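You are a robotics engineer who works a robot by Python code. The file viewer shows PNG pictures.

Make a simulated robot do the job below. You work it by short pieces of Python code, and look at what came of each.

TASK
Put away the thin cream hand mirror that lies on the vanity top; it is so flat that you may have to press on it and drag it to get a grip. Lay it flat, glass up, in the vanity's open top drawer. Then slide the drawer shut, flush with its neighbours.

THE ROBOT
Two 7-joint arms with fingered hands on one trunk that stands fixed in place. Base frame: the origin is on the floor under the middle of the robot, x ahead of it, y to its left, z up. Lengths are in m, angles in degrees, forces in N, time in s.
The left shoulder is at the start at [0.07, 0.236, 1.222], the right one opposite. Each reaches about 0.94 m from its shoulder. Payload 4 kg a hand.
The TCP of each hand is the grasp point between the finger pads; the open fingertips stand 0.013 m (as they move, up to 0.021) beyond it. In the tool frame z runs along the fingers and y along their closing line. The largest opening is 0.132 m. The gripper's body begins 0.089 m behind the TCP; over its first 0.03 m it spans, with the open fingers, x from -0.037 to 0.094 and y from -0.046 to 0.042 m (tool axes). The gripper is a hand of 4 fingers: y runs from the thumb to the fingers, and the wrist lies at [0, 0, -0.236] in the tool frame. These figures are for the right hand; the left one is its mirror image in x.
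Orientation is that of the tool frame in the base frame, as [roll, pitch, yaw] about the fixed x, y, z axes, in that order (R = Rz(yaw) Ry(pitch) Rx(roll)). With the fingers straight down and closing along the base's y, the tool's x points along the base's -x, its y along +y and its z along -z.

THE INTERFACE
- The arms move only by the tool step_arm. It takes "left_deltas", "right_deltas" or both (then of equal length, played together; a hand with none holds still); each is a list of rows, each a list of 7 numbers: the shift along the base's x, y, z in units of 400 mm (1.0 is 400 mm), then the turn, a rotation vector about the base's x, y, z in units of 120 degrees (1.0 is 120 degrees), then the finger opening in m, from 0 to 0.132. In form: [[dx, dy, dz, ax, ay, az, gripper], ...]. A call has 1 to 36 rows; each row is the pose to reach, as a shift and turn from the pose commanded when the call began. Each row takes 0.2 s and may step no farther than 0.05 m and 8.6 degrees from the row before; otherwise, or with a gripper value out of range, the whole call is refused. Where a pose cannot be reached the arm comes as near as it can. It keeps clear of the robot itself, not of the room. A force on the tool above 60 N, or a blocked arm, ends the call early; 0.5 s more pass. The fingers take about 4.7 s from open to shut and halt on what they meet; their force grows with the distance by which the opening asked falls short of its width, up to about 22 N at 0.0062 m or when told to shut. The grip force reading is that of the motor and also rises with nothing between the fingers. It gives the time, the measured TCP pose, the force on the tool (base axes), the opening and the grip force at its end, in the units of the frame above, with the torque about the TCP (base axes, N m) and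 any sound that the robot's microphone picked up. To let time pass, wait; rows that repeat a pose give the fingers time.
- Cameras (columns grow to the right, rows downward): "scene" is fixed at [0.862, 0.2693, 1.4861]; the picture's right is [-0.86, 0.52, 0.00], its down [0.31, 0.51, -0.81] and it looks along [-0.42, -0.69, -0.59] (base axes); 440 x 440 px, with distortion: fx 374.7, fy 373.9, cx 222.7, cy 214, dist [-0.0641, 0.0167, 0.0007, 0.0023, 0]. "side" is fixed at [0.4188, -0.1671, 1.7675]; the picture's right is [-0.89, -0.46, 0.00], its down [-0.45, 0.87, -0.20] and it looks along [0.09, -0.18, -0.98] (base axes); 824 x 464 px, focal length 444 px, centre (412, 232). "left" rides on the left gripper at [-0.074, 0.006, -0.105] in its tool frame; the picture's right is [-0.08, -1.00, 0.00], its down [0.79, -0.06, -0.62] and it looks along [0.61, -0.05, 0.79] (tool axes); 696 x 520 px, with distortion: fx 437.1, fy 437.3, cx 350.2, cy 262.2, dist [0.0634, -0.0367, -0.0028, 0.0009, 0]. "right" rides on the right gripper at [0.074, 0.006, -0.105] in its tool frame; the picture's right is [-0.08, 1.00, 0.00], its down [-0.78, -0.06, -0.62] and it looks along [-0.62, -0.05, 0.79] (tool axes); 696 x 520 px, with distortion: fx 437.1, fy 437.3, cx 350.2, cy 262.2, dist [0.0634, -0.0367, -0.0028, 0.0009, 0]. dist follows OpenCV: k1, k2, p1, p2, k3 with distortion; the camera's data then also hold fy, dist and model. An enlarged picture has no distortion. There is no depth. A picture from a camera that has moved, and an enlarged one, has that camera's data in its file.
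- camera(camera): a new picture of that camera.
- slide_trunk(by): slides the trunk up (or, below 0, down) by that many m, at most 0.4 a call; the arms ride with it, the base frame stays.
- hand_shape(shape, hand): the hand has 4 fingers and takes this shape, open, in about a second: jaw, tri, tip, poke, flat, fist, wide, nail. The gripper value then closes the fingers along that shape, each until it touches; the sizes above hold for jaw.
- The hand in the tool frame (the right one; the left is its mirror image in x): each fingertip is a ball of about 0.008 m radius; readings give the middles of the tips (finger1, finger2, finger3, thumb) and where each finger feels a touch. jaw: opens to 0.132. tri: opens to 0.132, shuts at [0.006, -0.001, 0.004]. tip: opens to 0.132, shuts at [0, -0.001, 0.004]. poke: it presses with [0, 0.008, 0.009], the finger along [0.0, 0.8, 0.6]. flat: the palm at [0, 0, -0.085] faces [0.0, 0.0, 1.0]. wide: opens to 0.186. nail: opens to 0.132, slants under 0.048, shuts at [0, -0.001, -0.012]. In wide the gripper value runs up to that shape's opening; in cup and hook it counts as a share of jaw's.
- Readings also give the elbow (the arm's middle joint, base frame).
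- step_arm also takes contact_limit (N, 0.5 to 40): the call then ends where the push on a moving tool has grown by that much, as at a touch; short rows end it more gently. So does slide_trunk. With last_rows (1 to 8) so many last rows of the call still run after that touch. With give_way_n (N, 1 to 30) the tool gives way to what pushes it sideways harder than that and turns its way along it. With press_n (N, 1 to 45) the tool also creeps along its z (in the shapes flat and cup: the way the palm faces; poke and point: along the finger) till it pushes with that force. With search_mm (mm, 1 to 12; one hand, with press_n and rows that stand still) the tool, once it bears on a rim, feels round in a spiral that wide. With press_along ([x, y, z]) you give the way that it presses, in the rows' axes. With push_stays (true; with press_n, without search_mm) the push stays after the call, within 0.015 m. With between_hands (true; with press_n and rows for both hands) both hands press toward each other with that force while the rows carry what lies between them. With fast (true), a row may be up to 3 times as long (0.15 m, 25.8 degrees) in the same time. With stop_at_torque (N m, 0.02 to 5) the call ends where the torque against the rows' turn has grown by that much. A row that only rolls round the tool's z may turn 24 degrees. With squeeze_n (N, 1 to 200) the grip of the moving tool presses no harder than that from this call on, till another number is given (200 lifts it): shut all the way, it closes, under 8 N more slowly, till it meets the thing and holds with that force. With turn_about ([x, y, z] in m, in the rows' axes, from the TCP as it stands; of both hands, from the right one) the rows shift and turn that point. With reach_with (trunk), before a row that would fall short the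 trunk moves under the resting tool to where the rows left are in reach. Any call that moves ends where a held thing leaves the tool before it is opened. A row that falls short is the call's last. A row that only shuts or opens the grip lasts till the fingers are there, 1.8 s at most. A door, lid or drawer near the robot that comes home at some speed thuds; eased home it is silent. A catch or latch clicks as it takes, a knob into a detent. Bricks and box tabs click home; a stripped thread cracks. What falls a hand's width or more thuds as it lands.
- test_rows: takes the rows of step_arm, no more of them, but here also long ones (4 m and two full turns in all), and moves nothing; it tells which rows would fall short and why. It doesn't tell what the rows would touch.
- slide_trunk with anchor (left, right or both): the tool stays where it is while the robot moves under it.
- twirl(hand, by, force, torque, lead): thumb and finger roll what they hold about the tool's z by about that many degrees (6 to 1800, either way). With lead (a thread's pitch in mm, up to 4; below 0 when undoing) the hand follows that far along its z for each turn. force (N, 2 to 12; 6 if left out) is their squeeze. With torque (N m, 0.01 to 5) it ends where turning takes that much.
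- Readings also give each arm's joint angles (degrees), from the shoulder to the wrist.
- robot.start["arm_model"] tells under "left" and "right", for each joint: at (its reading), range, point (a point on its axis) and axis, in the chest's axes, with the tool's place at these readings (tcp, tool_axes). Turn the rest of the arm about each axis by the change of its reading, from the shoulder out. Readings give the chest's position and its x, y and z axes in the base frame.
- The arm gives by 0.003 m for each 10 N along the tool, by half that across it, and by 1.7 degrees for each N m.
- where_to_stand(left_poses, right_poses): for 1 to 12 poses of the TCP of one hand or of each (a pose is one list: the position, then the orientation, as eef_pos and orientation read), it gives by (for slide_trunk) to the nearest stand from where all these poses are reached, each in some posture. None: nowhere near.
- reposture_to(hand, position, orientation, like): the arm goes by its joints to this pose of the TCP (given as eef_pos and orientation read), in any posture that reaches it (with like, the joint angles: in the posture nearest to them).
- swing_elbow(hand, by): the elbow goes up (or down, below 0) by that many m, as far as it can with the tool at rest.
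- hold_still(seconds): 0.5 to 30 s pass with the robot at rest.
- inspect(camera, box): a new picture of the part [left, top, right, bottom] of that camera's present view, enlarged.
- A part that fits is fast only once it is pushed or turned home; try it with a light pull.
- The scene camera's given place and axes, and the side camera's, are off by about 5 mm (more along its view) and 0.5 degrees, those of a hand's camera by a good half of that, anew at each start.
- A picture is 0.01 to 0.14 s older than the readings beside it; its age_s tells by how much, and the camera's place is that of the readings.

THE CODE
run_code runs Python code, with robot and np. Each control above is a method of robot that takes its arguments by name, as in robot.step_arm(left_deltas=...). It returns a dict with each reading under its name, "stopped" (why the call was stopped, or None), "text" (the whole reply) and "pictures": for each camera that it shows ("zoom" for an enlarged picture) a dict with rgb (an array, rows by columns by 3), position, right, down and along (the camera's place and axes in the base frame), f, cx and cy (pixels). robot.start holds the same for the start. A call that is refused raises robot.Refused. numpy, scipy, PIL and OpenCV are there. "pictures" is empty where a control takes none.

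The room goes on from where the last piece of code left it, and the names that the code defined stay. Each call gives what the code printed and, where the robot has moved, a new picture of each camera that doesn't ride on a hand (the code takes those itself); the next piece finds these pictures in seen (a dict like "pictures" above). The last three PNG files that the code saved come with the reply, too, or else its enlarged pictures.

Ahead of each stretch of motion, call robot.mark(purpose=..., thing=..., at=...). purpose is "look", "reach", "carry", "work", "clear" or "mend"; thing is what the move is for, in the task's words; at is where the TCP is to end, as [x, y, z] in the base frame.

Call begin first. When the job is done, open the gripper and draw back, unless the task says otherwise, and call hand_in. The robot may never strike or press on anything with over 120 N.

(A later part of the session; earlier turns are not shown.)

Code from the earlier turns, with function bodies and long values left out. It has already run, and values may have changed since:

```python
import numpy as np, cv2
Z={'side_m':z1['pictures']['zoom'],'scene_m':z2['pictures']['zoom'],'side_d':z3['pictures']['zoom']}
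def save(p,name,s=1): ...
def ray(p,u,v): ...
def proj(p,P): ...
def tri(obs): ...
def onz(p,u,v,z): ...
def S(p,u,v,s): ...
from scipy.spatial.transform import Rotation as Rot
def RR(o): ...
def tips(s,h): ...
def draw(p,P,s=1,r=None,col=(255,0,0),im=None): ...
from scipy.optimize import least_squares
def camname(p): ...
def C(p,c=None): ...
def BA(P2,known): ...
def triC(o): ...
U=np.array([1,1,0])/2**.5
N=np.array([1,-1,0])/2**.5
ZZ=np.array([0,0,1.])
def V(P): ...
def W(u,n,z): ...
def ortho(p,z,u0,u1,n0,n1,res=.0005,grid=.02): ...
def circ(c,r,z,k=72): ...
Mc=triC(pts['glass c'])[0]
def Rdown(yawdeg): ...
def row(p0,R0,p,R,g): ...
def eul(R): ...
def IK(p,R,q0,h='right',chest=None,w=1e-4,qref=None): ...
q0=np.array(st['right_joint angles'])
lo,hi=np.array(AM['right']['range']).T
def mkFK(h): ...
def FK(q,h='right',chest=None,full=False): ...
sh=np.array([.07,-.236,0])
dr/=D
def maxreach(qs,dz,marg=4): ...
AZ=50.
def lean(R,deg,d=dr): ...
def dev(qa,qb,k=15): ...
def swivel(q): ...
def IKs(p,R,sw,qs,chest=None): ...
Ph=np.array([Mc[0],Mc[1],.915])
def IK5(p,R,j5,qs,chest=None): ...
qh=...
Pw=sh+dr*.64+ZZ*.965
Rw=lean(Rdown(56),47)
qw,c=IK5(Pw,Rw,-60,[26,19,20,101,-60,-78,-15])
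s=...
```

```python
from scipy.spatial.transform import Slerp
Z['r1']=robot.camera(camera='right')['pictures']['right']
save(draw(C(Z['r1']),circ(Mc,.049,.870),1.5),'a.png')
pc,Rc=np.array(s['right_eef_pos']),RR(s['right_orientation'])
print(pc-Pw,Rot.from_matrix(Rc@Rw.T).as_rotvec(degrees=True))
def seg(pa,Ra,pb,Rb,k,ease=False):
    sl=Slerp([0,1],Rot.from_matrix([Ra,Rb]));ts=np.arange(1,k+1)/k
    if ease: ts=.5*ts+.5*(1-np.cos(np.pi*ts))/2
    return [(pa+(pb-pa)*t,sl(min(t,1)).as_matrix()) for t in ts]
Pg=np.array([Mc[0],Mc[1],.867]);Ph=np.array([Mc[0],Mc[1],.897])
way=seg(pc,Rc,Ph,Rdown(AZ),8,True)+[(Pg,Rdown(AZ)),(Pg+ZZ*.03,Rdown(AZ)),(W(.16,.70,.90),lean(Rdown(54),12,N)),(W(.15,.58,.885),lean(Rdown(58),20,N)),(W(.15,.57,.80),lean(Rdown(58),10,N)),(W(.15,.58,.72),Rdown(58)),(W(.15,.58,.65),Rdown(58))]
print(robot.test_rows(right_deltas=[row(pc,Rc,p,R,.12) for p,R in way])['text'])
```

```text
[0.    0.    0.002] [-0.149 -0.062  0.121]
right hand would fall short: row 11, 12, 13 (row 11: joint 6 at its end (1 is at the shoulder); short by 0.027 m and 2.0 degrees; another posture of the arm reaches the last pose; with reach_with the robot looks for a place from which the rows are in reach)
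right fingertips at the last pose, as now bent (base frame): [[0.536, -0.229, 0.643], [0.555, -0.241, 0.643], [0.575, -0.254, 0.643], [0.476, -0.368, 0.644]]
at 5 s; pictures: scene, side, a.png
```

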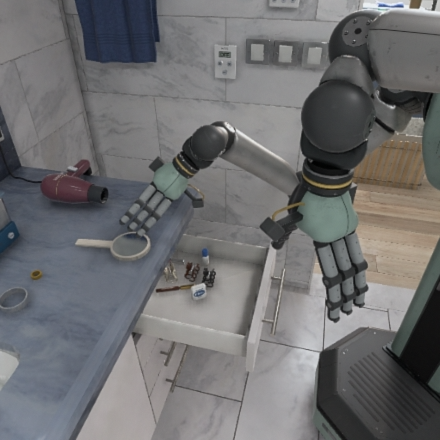

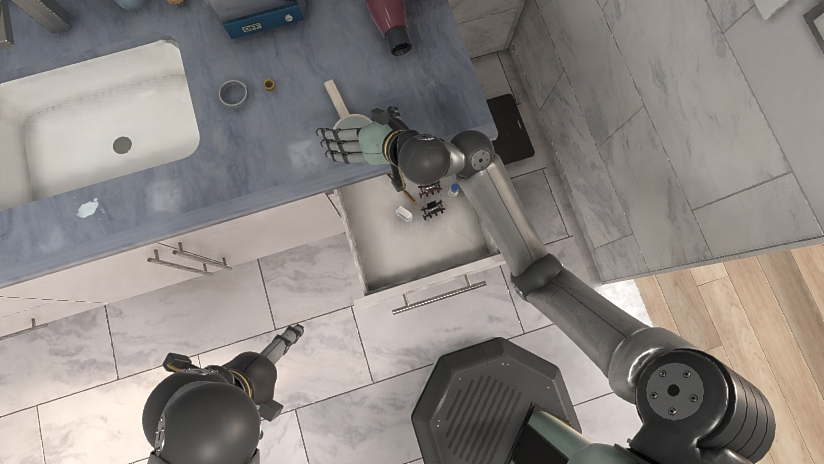

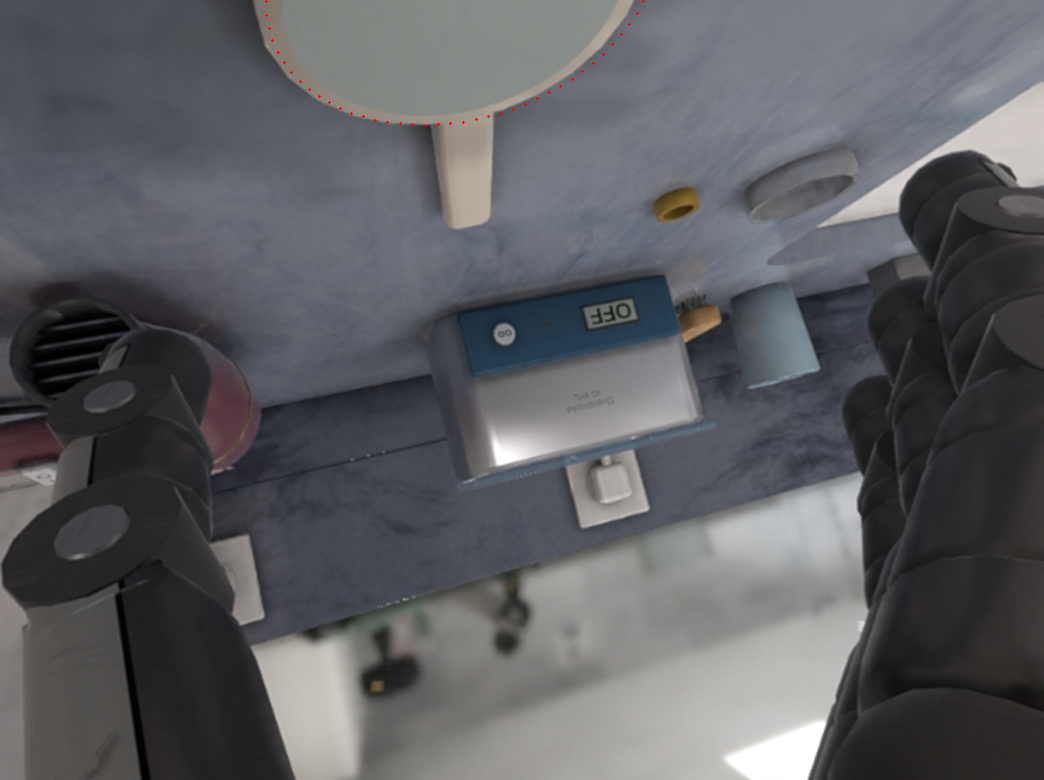

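```python
cmd=[pc.copy(),Rc.copy()]
def show(s):
    print('stopped:',s['stopped']);print('\n'.join(l for l in s['text'].split('\n') if not l.startswith('left_') and not l.startswith('chest axes')));print('V',V(np.array(s['right_eef_pos'])))
def go(way,g,**kw):
    global s
    gs=g if hasattr(g,'__len__') else [g]*len(way)
    s=robot.step_arm(right_deltas=[[float(x) for x in row(cmd[0],cmd[1],p,R,gg)] for (p,R),gg in zip(way,gs)],**kw)
    if s['stopped']: cmd[0]=np.array(s['right_eef_pos']);cmd[1]=RR(s['right_orientation'])
    else: cmd[0],cmd[1]=way[-1][0].copy(),way[-1][1].copy()
    show(s);return s
def test(way,g=.1): print(robot.test_rows(right_deltas=[[float(x) for x in row(cmd[0],cmd[1],p,R,g)] for p,R in way])['text'])
np.set_printoptions(precision=4)
robot.mark(purpose='reach',thing='hand mirror',at=[float(Mc[0]),float(Mc[1]),.871])
go(seg(pc,Rc,Ph-U*.001,Rdown(AZ),8,True),list(np.linspace(.132,.116,9)[1:]))
Z['r2']=robot.camera(camera='right')['pictures']['right']
im=draw(C(Z['r2']),circ(Mc,.049,.870),1.5);save(draw(C(Z['r2']),tips(s,'right'),1.5,.008,(0,255,0),im),'a.png')
z=robot.inspect(camera='scene', box=[72,180,172,280])['pictures']['zoom'];save(draw(C(z),tips(s,'right'),2,.008),'b.png')
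```

```text
stopped: None
time: 7.6
right_eef_pos: [0.7061, -0.4637, 0.8956]
right_orientation: [-179.8, -0.2, 139.6]
right_force: [-0.2, -0.6, -0.3]
right_torque: [0.06, 0.01, -0.01]
right_gripper_width: 0.1165
right_gripper_force: 0.0
right_shape: jaw
right_fingertips: [[0.023, 0.0654, 0.0057], [0.0003, 0.0654, 0.0065], [-0.0222, 0.0655, 0.0057], [-0.0003, -0.0642, 0.0048]]
right_joint angles: [65.3, 20.3, 16.5, 30.6, -42.7, -100.2, -32.5]
right_elbow: [0.3763, -0.3658, 1.1158]
right joints allow a turn about the tool's z of: [290.0, -150.0]
trunk travel left (down, up): [-0.702, 0.238]
chest position: [0.002, -0.0005, 1.224]
V [0.1714 0.8272 0.8956]
at 8 s; pictures: scene, side, a.png, b.png
```

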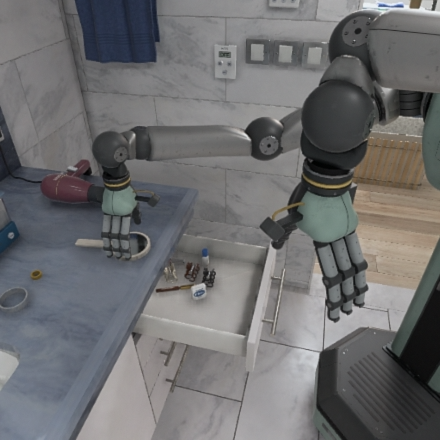

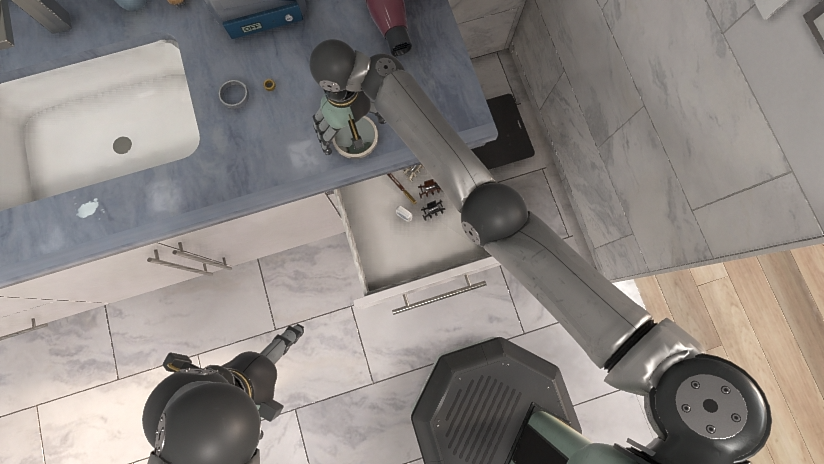

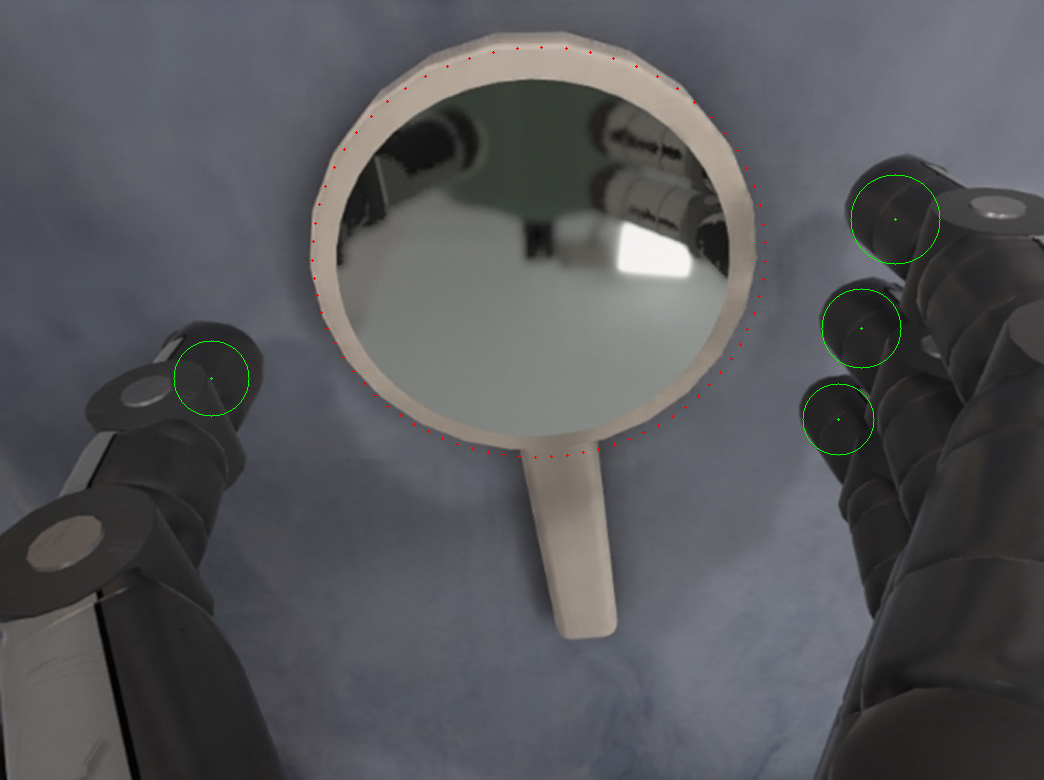

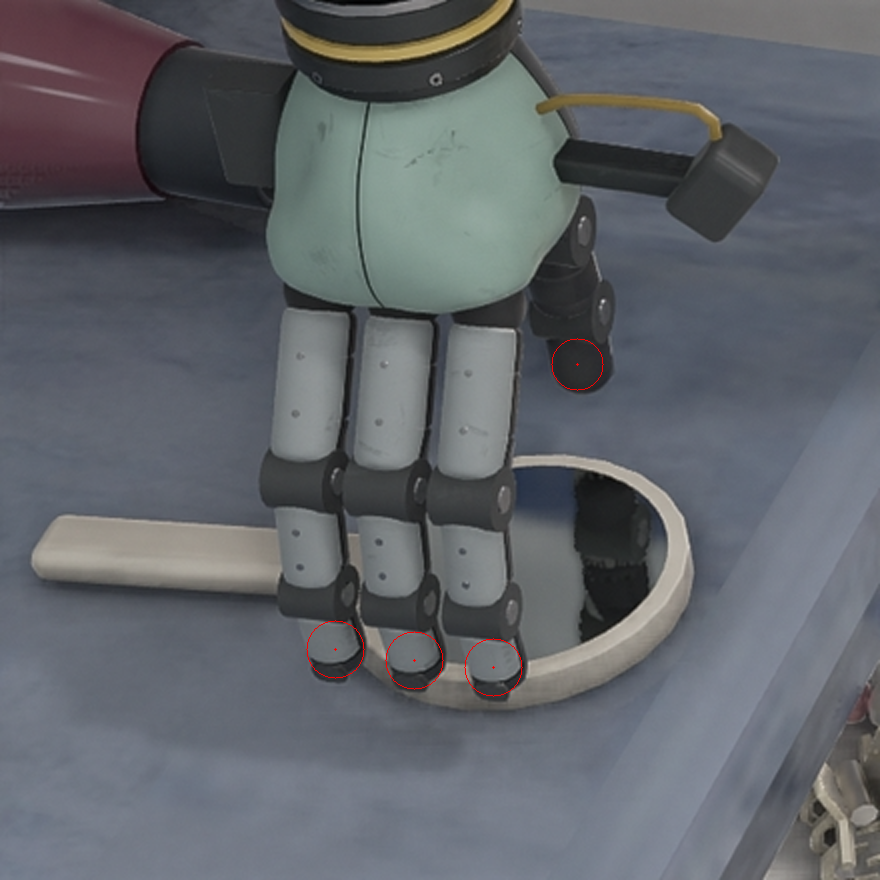

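```python
print(tips(s,'right'))
Rg=cmd[1]@Rot.from_rotvec([np.radians(-.6),0,0]).as_matrix()
dR=Rg@cmd[1].T
print(np.array(s['right_fingertips'])@(dR@RR(s['right_orientation'])).T)
b=cmd[0]+U*.0008-N*.002
way=[(b-ZZ*d,Rg) for d in(.005,.010,.015,.018,.020,.0215,.023,.024,.025,.026,.027,.028)]
go(way,.116,contact_limit=2.5)
print(tips(s,'right'))
z=robot.inspect(camera='scene', box=[82,200,162,280])['pictures']['zoom'];save(z,'b.png',2)
save(robot.camera(camera='right')['pictures']['right'],'a.png',1.5)
```

```text
[[ 0.7309 -0.399   0.8898]
 [ 0.7482 -0.4137  0.8889]
 [ 0.7654 -0.4282  0.8896]
 [ 0.6647 -0.5128  0.891 ]]
[[ 0.0249  0.0648 -0.0052]
 [ 0.0422  0.05   -0.006 ]
 [ 0.0594  0.0355 -0.0053]
 [-0.0414 -0.049  -0.0052]]
stopped: None
time: 10.2
right_eef_pos: [0.7063, -0.4587, 0.8676]
right_orientation: [179.7, -0.2, 139.6]
right_force: [0.3, 0.1, 0.8]
right_torque: [-0.06, -0.01, -0.01]
right_gripper_width: 0.1142
right_gripper_force: 0.1
right_shape: jaw
right_fingertips: [[0.0234, 0.0668, 0.0048], [-0.0001, 0.0664, 0.0046], [-0.0233, 0.0665, 0.0049], [-0.0008, -0.0684, 0.0039]]
right_joint angles: [63.6, 20.6, 14.8, 29.2, -41.1, -96.1, -33.4]
right_elbow: [0.3719, -0.3632, 1.1042]
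right joints allow a turn about the tool's z of: [280.0, -150.0]
trunk travel left (down, up): [-0.702, 0.238]
chest position: [0.002, -0.0005, 1.224]
V [0.1751 0.8238 0.8676]
[[ 0.7318 -0.3926  0.8632]
 [ 0.7494 -0.4082  0.8633]
 [ 0.7671 -0.4231  0.863 ]
 [ 0.6626 -0.5113  0.8633]]
at 10 s; pictures: scene, side, b.png, a.png
```

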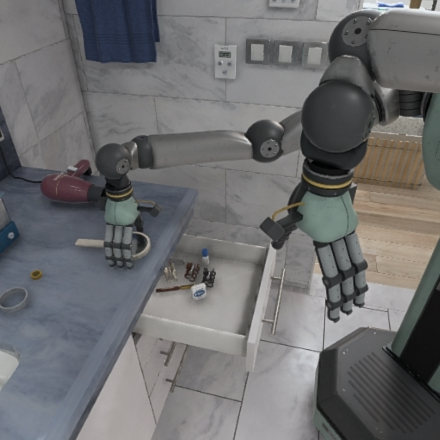

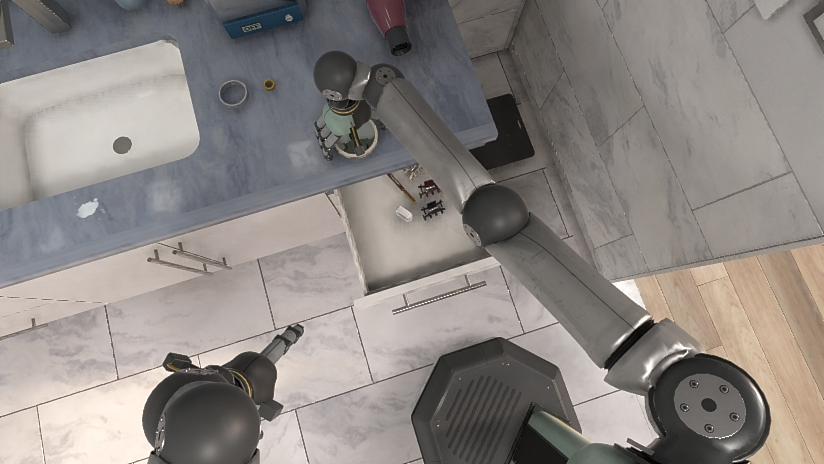

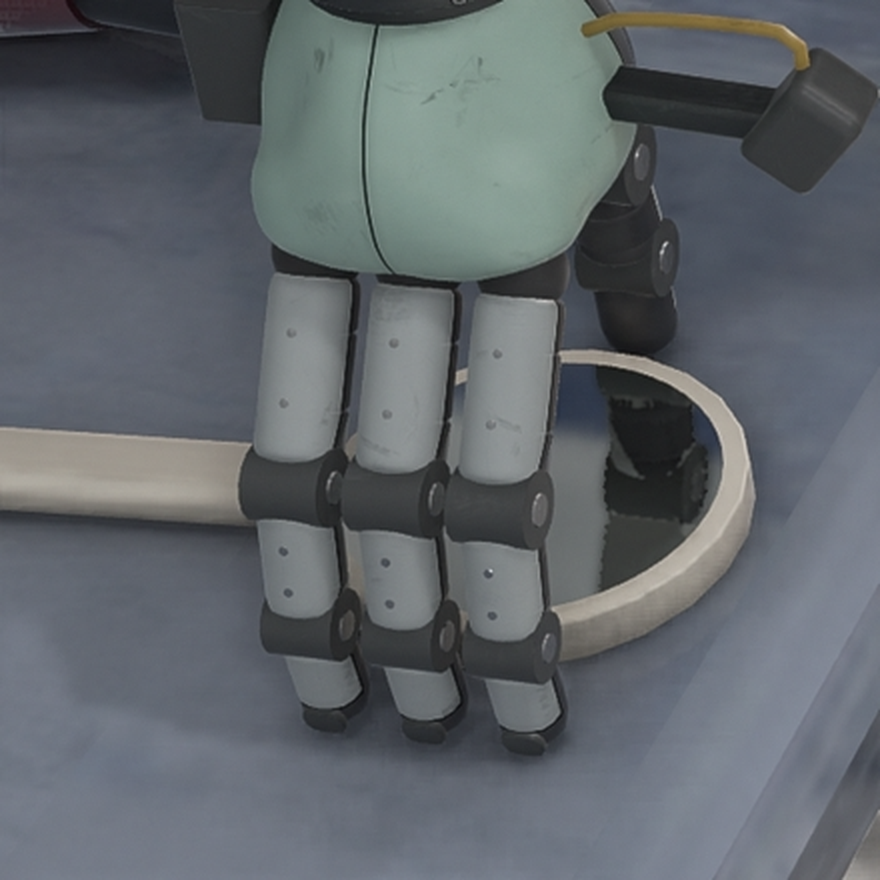

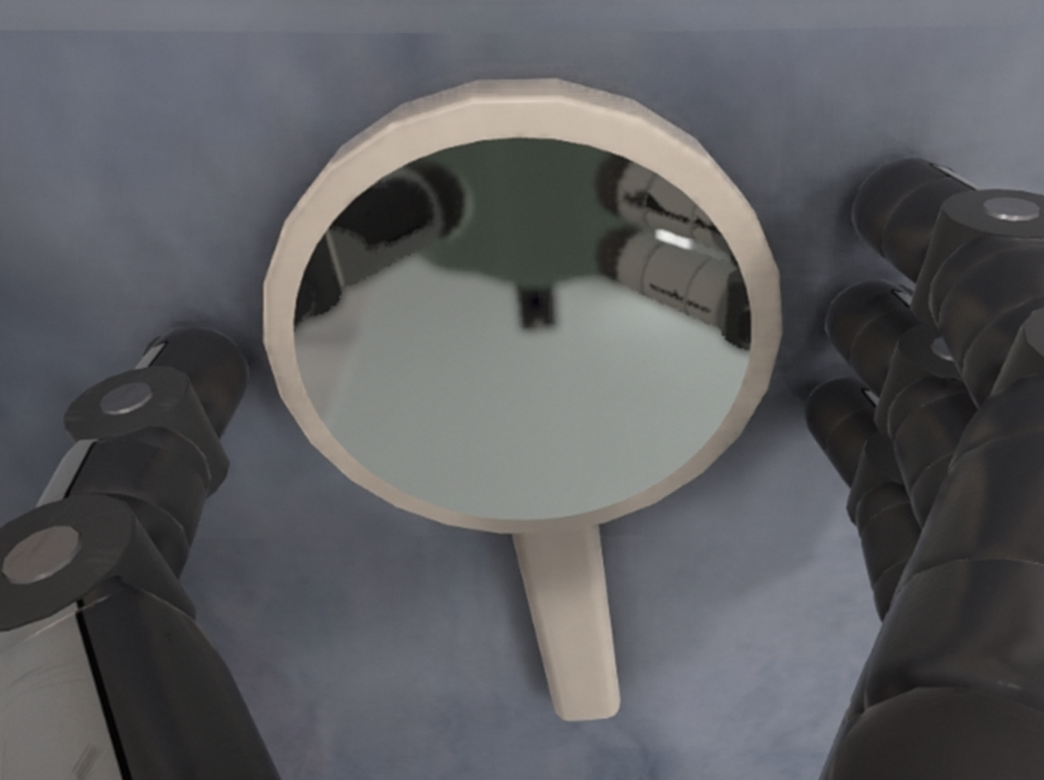

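```python
b=cmd[0]+ZZ*.0008-U*.001
go([(b,Rg)],0.0,squeeze_n=14)
print(tips(s,'right'))
z=robot.inspect(camera='scene', box=[82,200,162,280])['pictures']['zoom'];save(z,'b.png',2)
Z['rg']=robot.camera(camera='right')['pictures']['right'];save(Z['rg'],'a.png',1.5)
```

```text
stopped: None
time: 10.9
right_eef_pos: [0.7047, -0.4609, 0.8673]
right_orientation: [179.7, -0.2, 139.7]
right_force: [-0.2, -0.1, 1.6]
right_torque: [-0.03, 0.02, 0.01]
right_gripper_width: 0.1065
right_gripper_force: 0.1
right_shape: jaw
right_fingertips: [[0.0232, 0.0599, 0.0056], [0.0, 0.0594, 0.0047], [-0.0225, 0.0601, 0.0051], [0.0002, -0.0614, 0.0026]]
right_touch: [-, -, [-0.0272, 0.0638, 0.0145], [-0.0026, -0.0676, 0.0131]]
right_joint angles: [63.4, 20.6, 15.0, 29.6, -41.5, -96.4, -33.2]
right_elbow: [0.3729, -0.3636, 1.1049]
right joints allow a turn about the tool's z of: [290.0, -150.0]
trunk travel left (down, up): [-0.702, 0.238]
chest position: [0.0019, -0.0006, 1.224]
V [0.1724 0.8242 0.8673]
[[ 0.7258 -0.4002  0.8621]
 [ 0.7431 -0.4156  0.8629]
 [ 0.7607 -0.4296  0.8624]
 [ 0.6648 -0.5076  0.8644]]
at 11 s; pictures: scene, side, b.png, a.png
```

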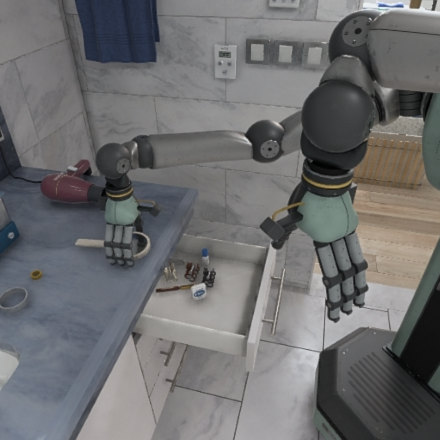

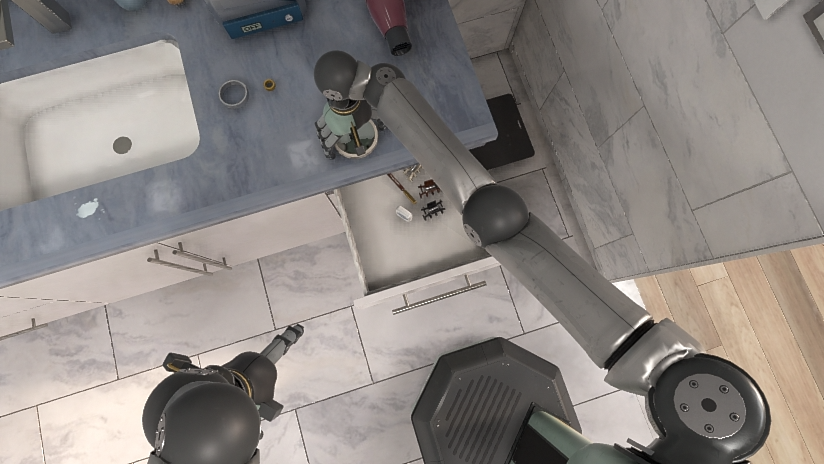

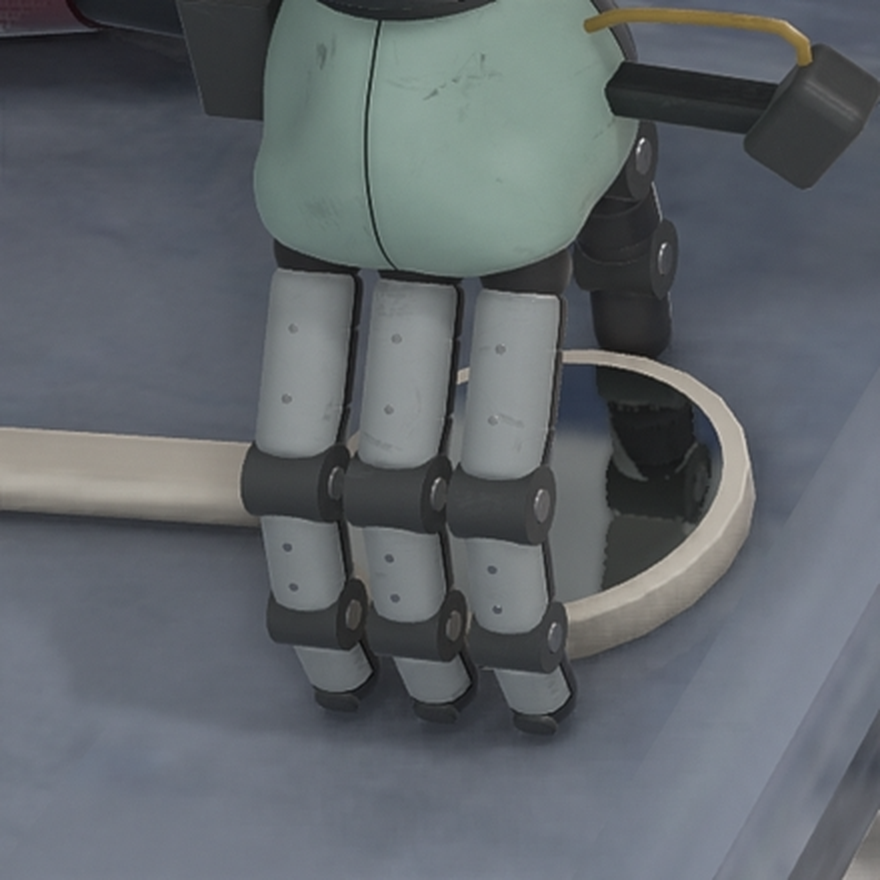

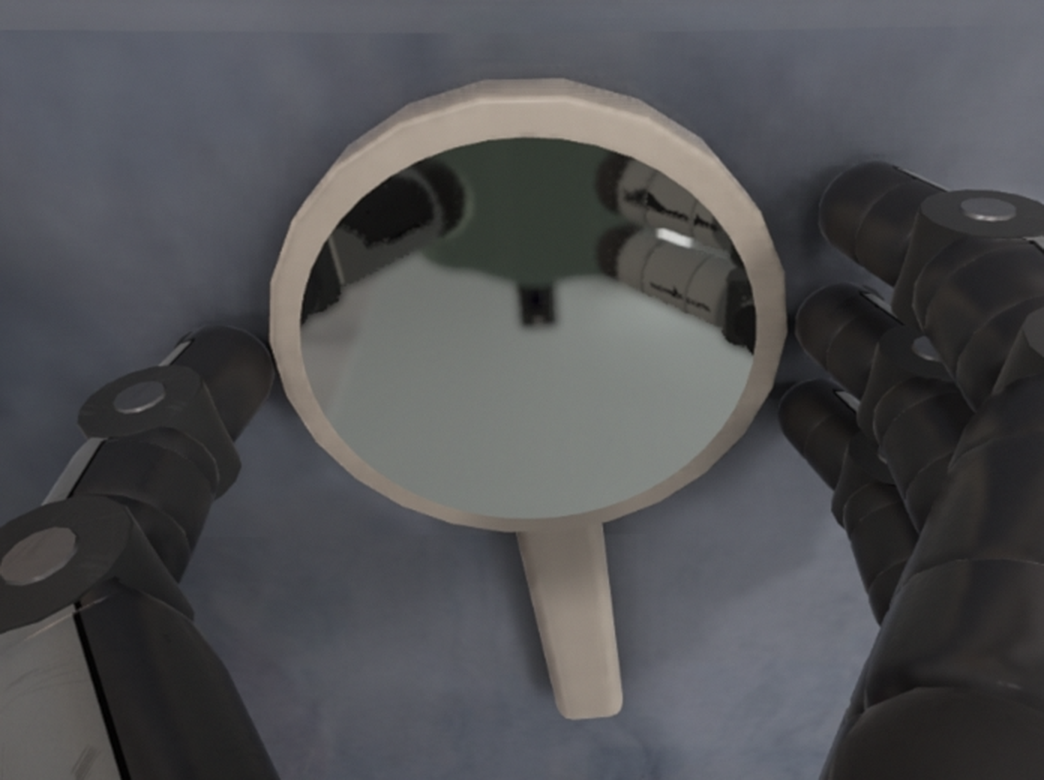

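```python
go([(b,Rg)]*3,0.0,squeeze_n=14)
print(tips(s,'right'))
z=robot.inspect(camera='scene', box=[82,200,162,280])['pictures']['zoom'];save(z,'b.png',2)
Z['rg']=robot.camera(camera='right')['pictures']['right'];save(Z['rg'],'a.png',1.5)
```

```text
stopped: None
time: 12.0
right_eef_pos: [0.705, -0.4604, 0.8674]
right_orientation: [179.5, -0.3, 139.7]
right_force: [1.3, 0.2, 1.8]
right_mean force: [0.46, 0.07, 1.32]
right_torque: [0.06, -0.04, -0.01]
right_gripper_width: 0.0872
right_gripper_force: 5.0
right_shape: jaw
right_fingertips: [[0.0229, 0.0465, 0.0049], [-0.0005, 0.0538, 0.0047], [-0.0226, 0.0476, 0.005], [0.0, -0.0613, 0.003]]
right_touch: [[0.0204, 0.0441, 0.0092], -, [-0.0228, 0.0469, 0.0101], [-0.0014, -0.0522, 0.0027]]
right_joint angles: [63.4, 20.6, 15.2, 29.6, -41.5, -96.3, -33.2]
right_elbow: [0.3729, -0.3636, 1.1049]
right joints allow a turn about the tool's z of: [290.0, -150.0]
trunk travel left (down, up): [-0.702, 0.238]
chest position: [0.002, -0.0003, 1.224]
V [0.173  0.8241 0.8674]
[[ 0.7176 -0.4101  0.863 ]
 [ 0.7402 -0.4196  0.8632]
 [ 0.753  -0.4387  0.8627]
 [ 0.6654 -0.5071  0.8639]]
at 12 s; pictures: scene, side, b.png, a.png
```

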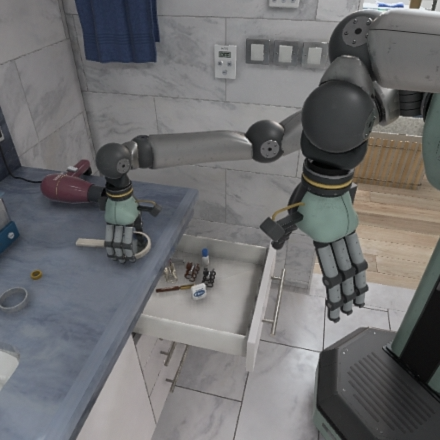

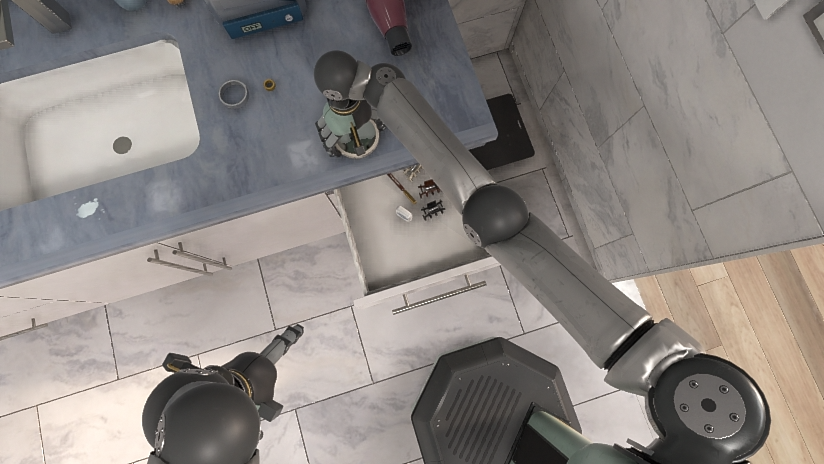

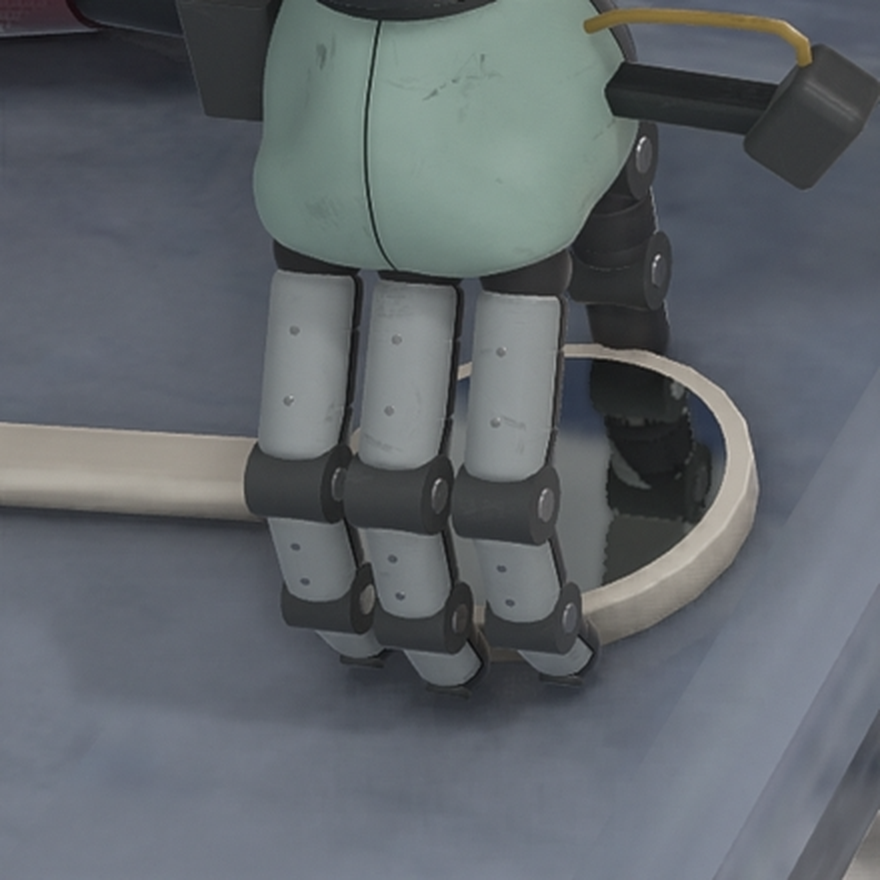

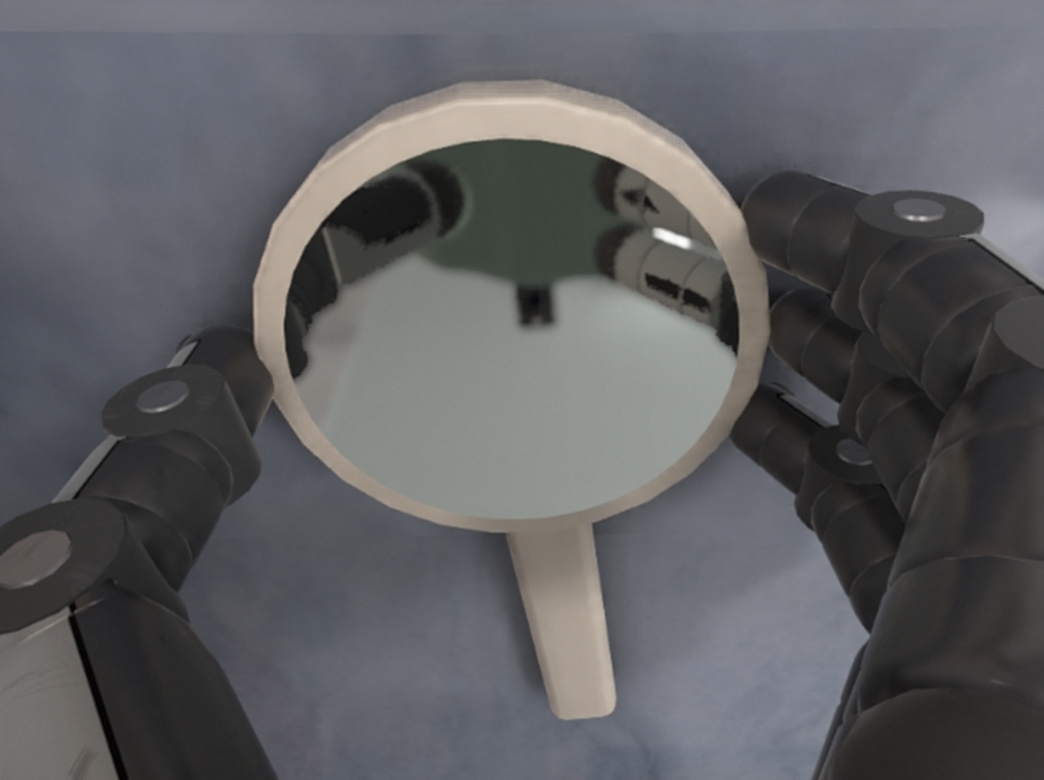

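```python
robot.mark(purpose='carry',thing='hand mirror',at=[float(x) for x in W(.15,.582,.651)])
go([(b+ZZ*d,Rg) for d in(.0003,.001,.003,.006,.011,.017,.023)],0.0,squeeze_n=14)
print(tips(s,'right'))
z=robot.inspect(camera='scene', box=[72,190,162,280])['pictures']['zoom'];save(z,'b.png',2)
Z['rl']=robot.camera(camera='right')['pictures']['right'];save(Z['rl'],'a.png',1.5)
```

```text
stopped: None
time: 13.8
right_eef_pos: [0.703, -0.4611, 0.8919]
right_orientation: [179.6, -0.3, 139.6]
right_force: [0.6, -0.3, -0.6]
right_torque: [0.01, 0.05, 0.01]
right_gripper_width: 0.0832
right_gripper_force: 14.0
right_shape: jaw
right_fingertips: [[0.0229, 0.0465, 0.0049], [0.0001, 0.0525, 0.0046], [-0.0226, 0.0476, 0.005], [0.0006, -0.0582, 0.003]]
right_touch: [[0.0202, 0.0418, 0.0045], [-0.0001, 0.0474, 0.0052], [-0.0206, 0.0429, 0.0047], [-0.0013, -0.0508, 0.0013]]
right_joint angles: [64.2, 20.0, 17.9, 31.9, -43.9, -100.6, -31.7]
right_elbow: [0.3764, -0.363, 1.1088]
right joints allow a turn about the tool's z of: [290.0, -150.0]
trunk travel left (down, up): [-0.702, 0.238]
chest position: [0.0021, -0.0006, 1.224]
V [0.171  0.8231 0.8919]
[[ 0.7157 -0.4108  0.8874]
 [ 0.737  -0.421   0.8877]
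 [ 0.7511 -0.4395  0.8871]
 [ 0.6648 -0.505   0.8885]]
at 14 s; pictures: scene, side, b.png, a.png
```

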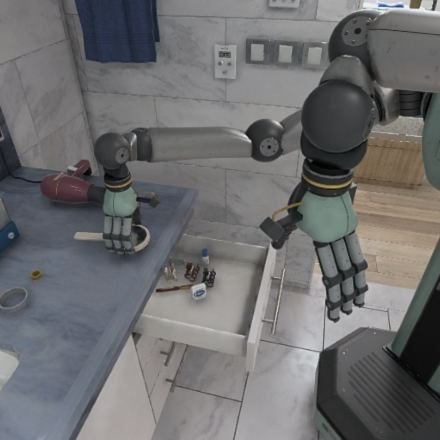

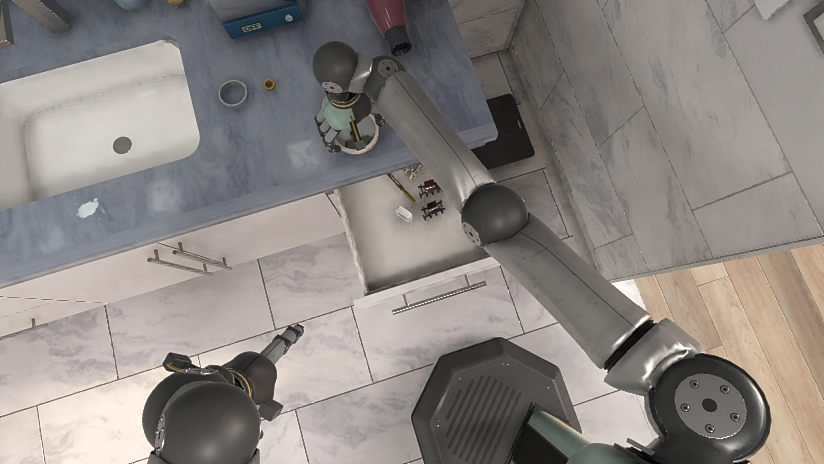

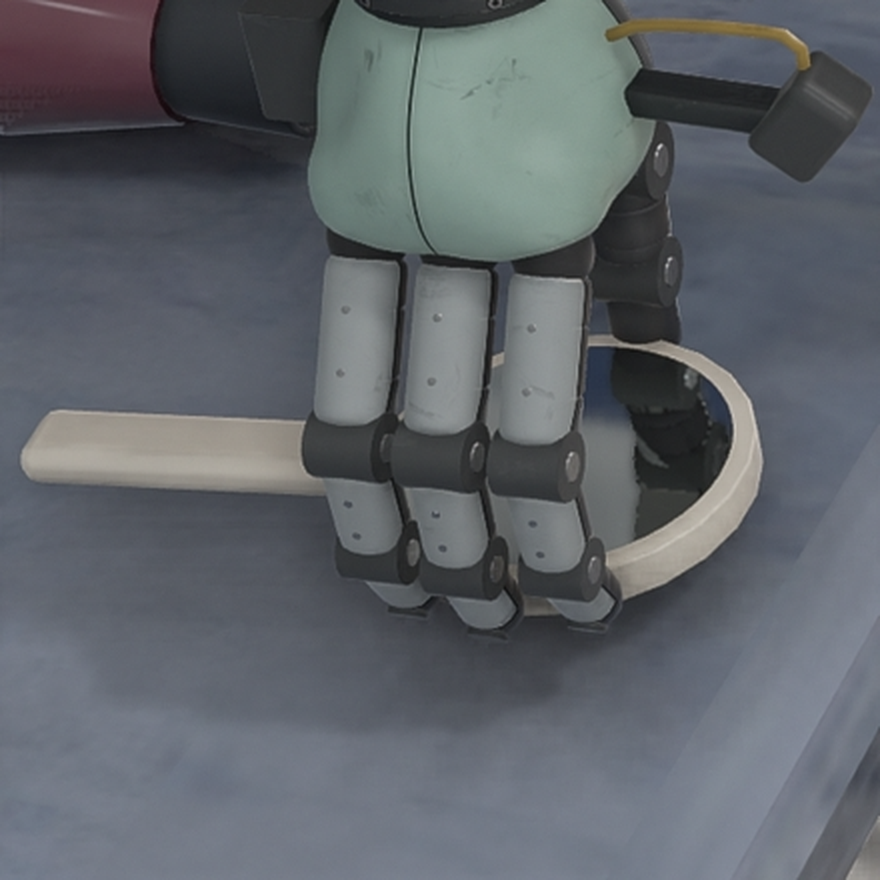

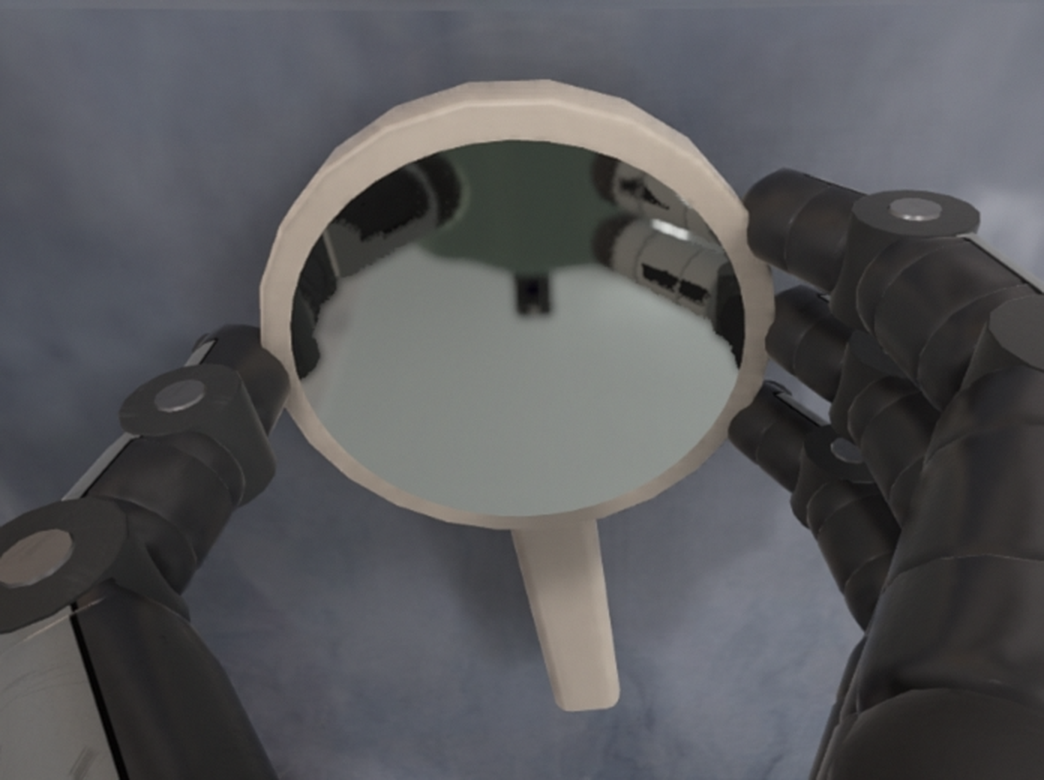

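```python
from scipy.interpolate import PchipInterpolator
v0=V(cmd[0]);print(v0)
Roff=Rdown(AZ).T@Rg
def pose(k): # u,n,z,az,lean
    P=W(*k[:3]);d=P-sh;d[2]=0;d/=np.linalg.norm(d)
    return P,lean(Rdown(k[3]),k[4],d)@Roff
def spline(keys,ts,k):
    f=PchipInterpolator(ts,np.array(keys,float));t=np.arange(1,k+1)/k;t=.35*t+.65*(1-np.cos(np.pi*t))/2
    return f(t*ts[-1])
keys=[[*v0,50,0],[.168,.765,.889,51,12],[.160,.69,.882,53,23],[.153,.615,.858,55,26],[.150,.582,.805,57,17],[.150,.580,.745,58,4],[.150,.581,.70,58,.5]]
ts=np.concatenate([[0],np.cumsum(np.linalg.norm(np.diff(np.array(keys)[:,:3],axis=0),axis=1))])
way=[pose(k) for k in spline(keys,ts,17)]
test(way,0)
a=np.linspace(0,2*np.pi,24,endpoint=False)
MP=np.vstack([np.stack([.049*np.cos(a),.049*np.sin(a)-.002,np.full(24,.013)],1),[[-x,.06*x-.002+y,z] for x in np.linspace(.05,.142,8) for y in(-.011,.011) for z in(0,.016)]])
def boxd(P,lo_,hi_): return np.linalg.norm(np.maximum(0,np.maximum(np.array(lo_)-P,P-np.array(hi_))),axis=1).min()
q=np.array(s['right_joint angles'])
for P,R in way:
    X=V(P+np.vstack([MP,[[.094,0,-.1],[.032,.06,.014],[-.032,.06,.014],[0,-.07,.014]]])@R.T)
    q,e,an=IK(P,R,q)
    print(V(P),'counter',round(boxd(X,[-.14,.74,.82],[1,2,.856]),3),'front',round(boxd(X,[-.11,.48,.6],[.29,.514,.734]),3),'floss',round(boxd(X,[.085,.65,.6],[.135,.705,.692]),3),q.round(0),round(e,4))
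```

```text
[0.1727 0.823  0.8928]
every row is in reach
right fingertips at the last pose, as now bent (base frame): [[0.522, -0.254, 0.694], [0.545, -0.261, 0.694], [0.562, -0.276, 0.694], [0.486, -0.354, 0.694]]
[0.172  0.8131 0.8922] counter 0.021 front 0.289 floss 0.196 [  59.   17.   23.   42.  -49. -104.  -29.] 0.0
[0.1709 0.7991 0.8914] counter 0.018 front 0.276 floss 0.189 [  54.   13.   29.   53.  -53. -108.  -28.] 0.0
[0.1694 0.7812 0.8902] counter 0.013 front 0.259 floss 0.181 [  49.    8.   33.   65.  -56. -111.  -28.] 0.0
[0.1675 0.7597 0.8886] counter 0.011 front 0.24 floss 0.174 [  44.    3.   36.   76.  -59. -112.  -29.] 0.0
[0.1649 0.7351 0.8868] counter 0.009 front 0.218 floss 0.167 [  39.   -2.   39.   87.  -61. -112.  -30.] 0.0
[0.1619 0.7081 0.8843] counter 0.016 front 0.195 floss 0.162 [  35.   -7.   41.   97.  -63. -110.  -32.] 0.0
[0.159  0.6794 0.8803] counter 0.026 front 0.17 floss 0.156 [  31.  -12.   42.  104.  -65. -110.  -33.] 0.0
[0.156  0.6481 0.8727] counter 0.034 front 0.143 floss 0.15 [  27.  -17.   43.  111.  -66. -109.  -35.] 0.0
[0.1535 0.6204 0.8613] counter 0.036 front 0.117 floss 0.144 [  23.  -20.   44.  116.  -68. -107.  -35.] 0.0
[0.1515 0.5992 0.8426] counter 0.025 front 0.09 floss 0.129 [  20.  -22.   43.  117.  -69. -106.  -35.] 0.0
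[0.1501 0.584  0.815 ] counter 0.018 front 0.061 floss 0.11 [  19.  -22.   42.  114.  -69. -109.  -34.] 0.0
[0.15   0.5811 0.789 ] counter 0.022 front 0.039 floss 0.091 [  19.  -19.   41.  108.  -68. -111.  -33.] 0.0
[0.15   0.5802 0.7639] counter 0.045 front 0.023 floss 0.066 [  21.  -16.   40.  100.  -67. -113.  -31.] 0.0
[0.15  0.58  0.742] counter 0.073 front 0.018 floss 0.043 [  21.  -14.   38.   95.  -66. -113.  -29.] 0.0
[0.15   0.5802 0.724 ] counter 0.094 front 0.018 floss 0.028 [  20.  -11.   37.   90.  -66. -111.  -27.] 0.0
[0.15   0.5806 0.7099] counter 0.11 front 0.018 floss 0.021 [  20.   -9.   35.   87.  -66. -109.  -25.] 0.0
[0.15  0.581 0.7  ] counter 0.121 front 0.019 floss 0.021 [  19.   -8.   33.   85.  -66. -108.  -24.] 0.0
at 14 s; pictures: scene, side
```

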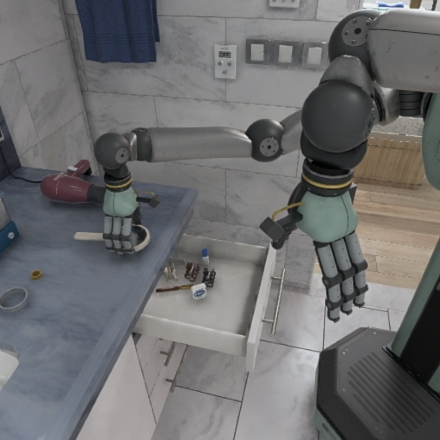

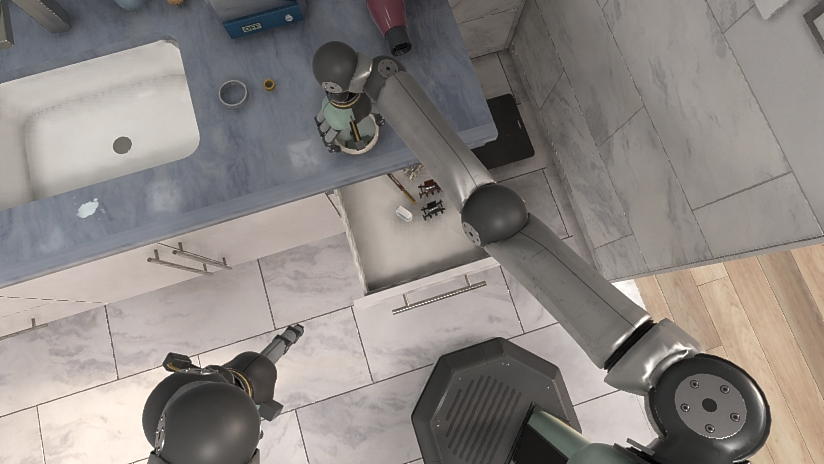

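```python
keys=[[*v0,50,0],[.169,.770,.898,51,12],[.161,.69,.893,53,24],[.155,.610,.864,55,28],[.153,.574,.805,57,19],[.153,.581,.745,58,5],[.153,.584,.70,58,.5]]
ts=np.concatenate([[0],np.cumsum(np.linalg.norm(np.diff(np.array(keys)[:,:3],axis=0),axis=1))])
way=[pose(k) for k in spline(keys,ts,19)]
cl=[]
for P,R in way:
    X=V(P+np.vstack([MP,[[.094,0,-.1],[.032,.06,.014],[-.032,.06,.014],[0,-.07,.014]]])@R.T)
    cl.append([boxd(X,[-.14,.74,.82],[1,2,.856]),boxd(X,[-.11,.48,.6],[.29,.514,.734]),boxd(X,[.085,.65,.6],[.135,.705,.692])])
print(np.min(cl,0))
t=robot.test_rows(right_deltas=[[float(x) for x in row(cmd[0],cmd[1],p,R,0)] for p,R in way])['text'];print(t)
if t.startswith('every') and np.min(cl)>.015:
    robot.mark(purpose='carry',thing='hand mirror',at=[float(x) for x in W(.153,.584,.651)])
    go(way,0.0,squeeze_n=14)
    z=robot.inspect(camera='scene', box=[130,225,280,375])['pictures']['zoom'];save(z,'b.png',2)
    z=robot.inspect(camera='side', box=[320,140,520,320])['pictures']['zoom'];save(z,'c.png',1.5)
    Z['rd']=robot.camera(camera='right')['pictures']['right'];save(Z['rd'],'a.png',1.5)
```

```text
[0.0175 0.0192 0.0187]
every row is in reach
right fingertips at the last pose, as now bent (base frame): [[0.526, -0.254, 0.694], [0.549, -0.261, 0.694], [0.566, -0.276, 0.694], [0.49, -0.354, 0.694]]
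stopped: None
time: 18.9
right_eef_pos: [0.5204, -0.3042, 0.6981]
right_orientation: [179.0, 0.3, 147.7]
right_force: [-0.4, 0.3, -0.8]
right_torque: [0.01, -0.01, 0.01]
right_gripper_width: 0.0831
right_gripper_force: 14.2
right_shape: jaw
right_fingertips: [[0.0229, 0.0465, 0.0049], [0.0001, 0.0525, 0.0046], [-0.0226, 0.0476, 0.005], [0.0006, -0.0582, 0.003]]
right_touch: [[0.0198, 0.0408, 0.0044], [0.0002, 0.0474, 0.0057], [-0.021, 0.043, 0.006], [-0.001, -0.0504, 0.0021]]
right_joint angles: [11.2, -0.7, 13.7, 91.8, -12.0, -102.1, -59.3]
right_elbow: [0.1671, -0.2386, 0.8887]
right joints allow a turn about the tool's z of: [290.0, -160.0]
trunk travel left (down, up): [-0.702, 0.238]
chest position: [0.0016, -0.0002, 1.224]
V [0.1529 0.5831 0.6981]
at 19 s; pictures: scene, side, b.png, c.png, a.png
```

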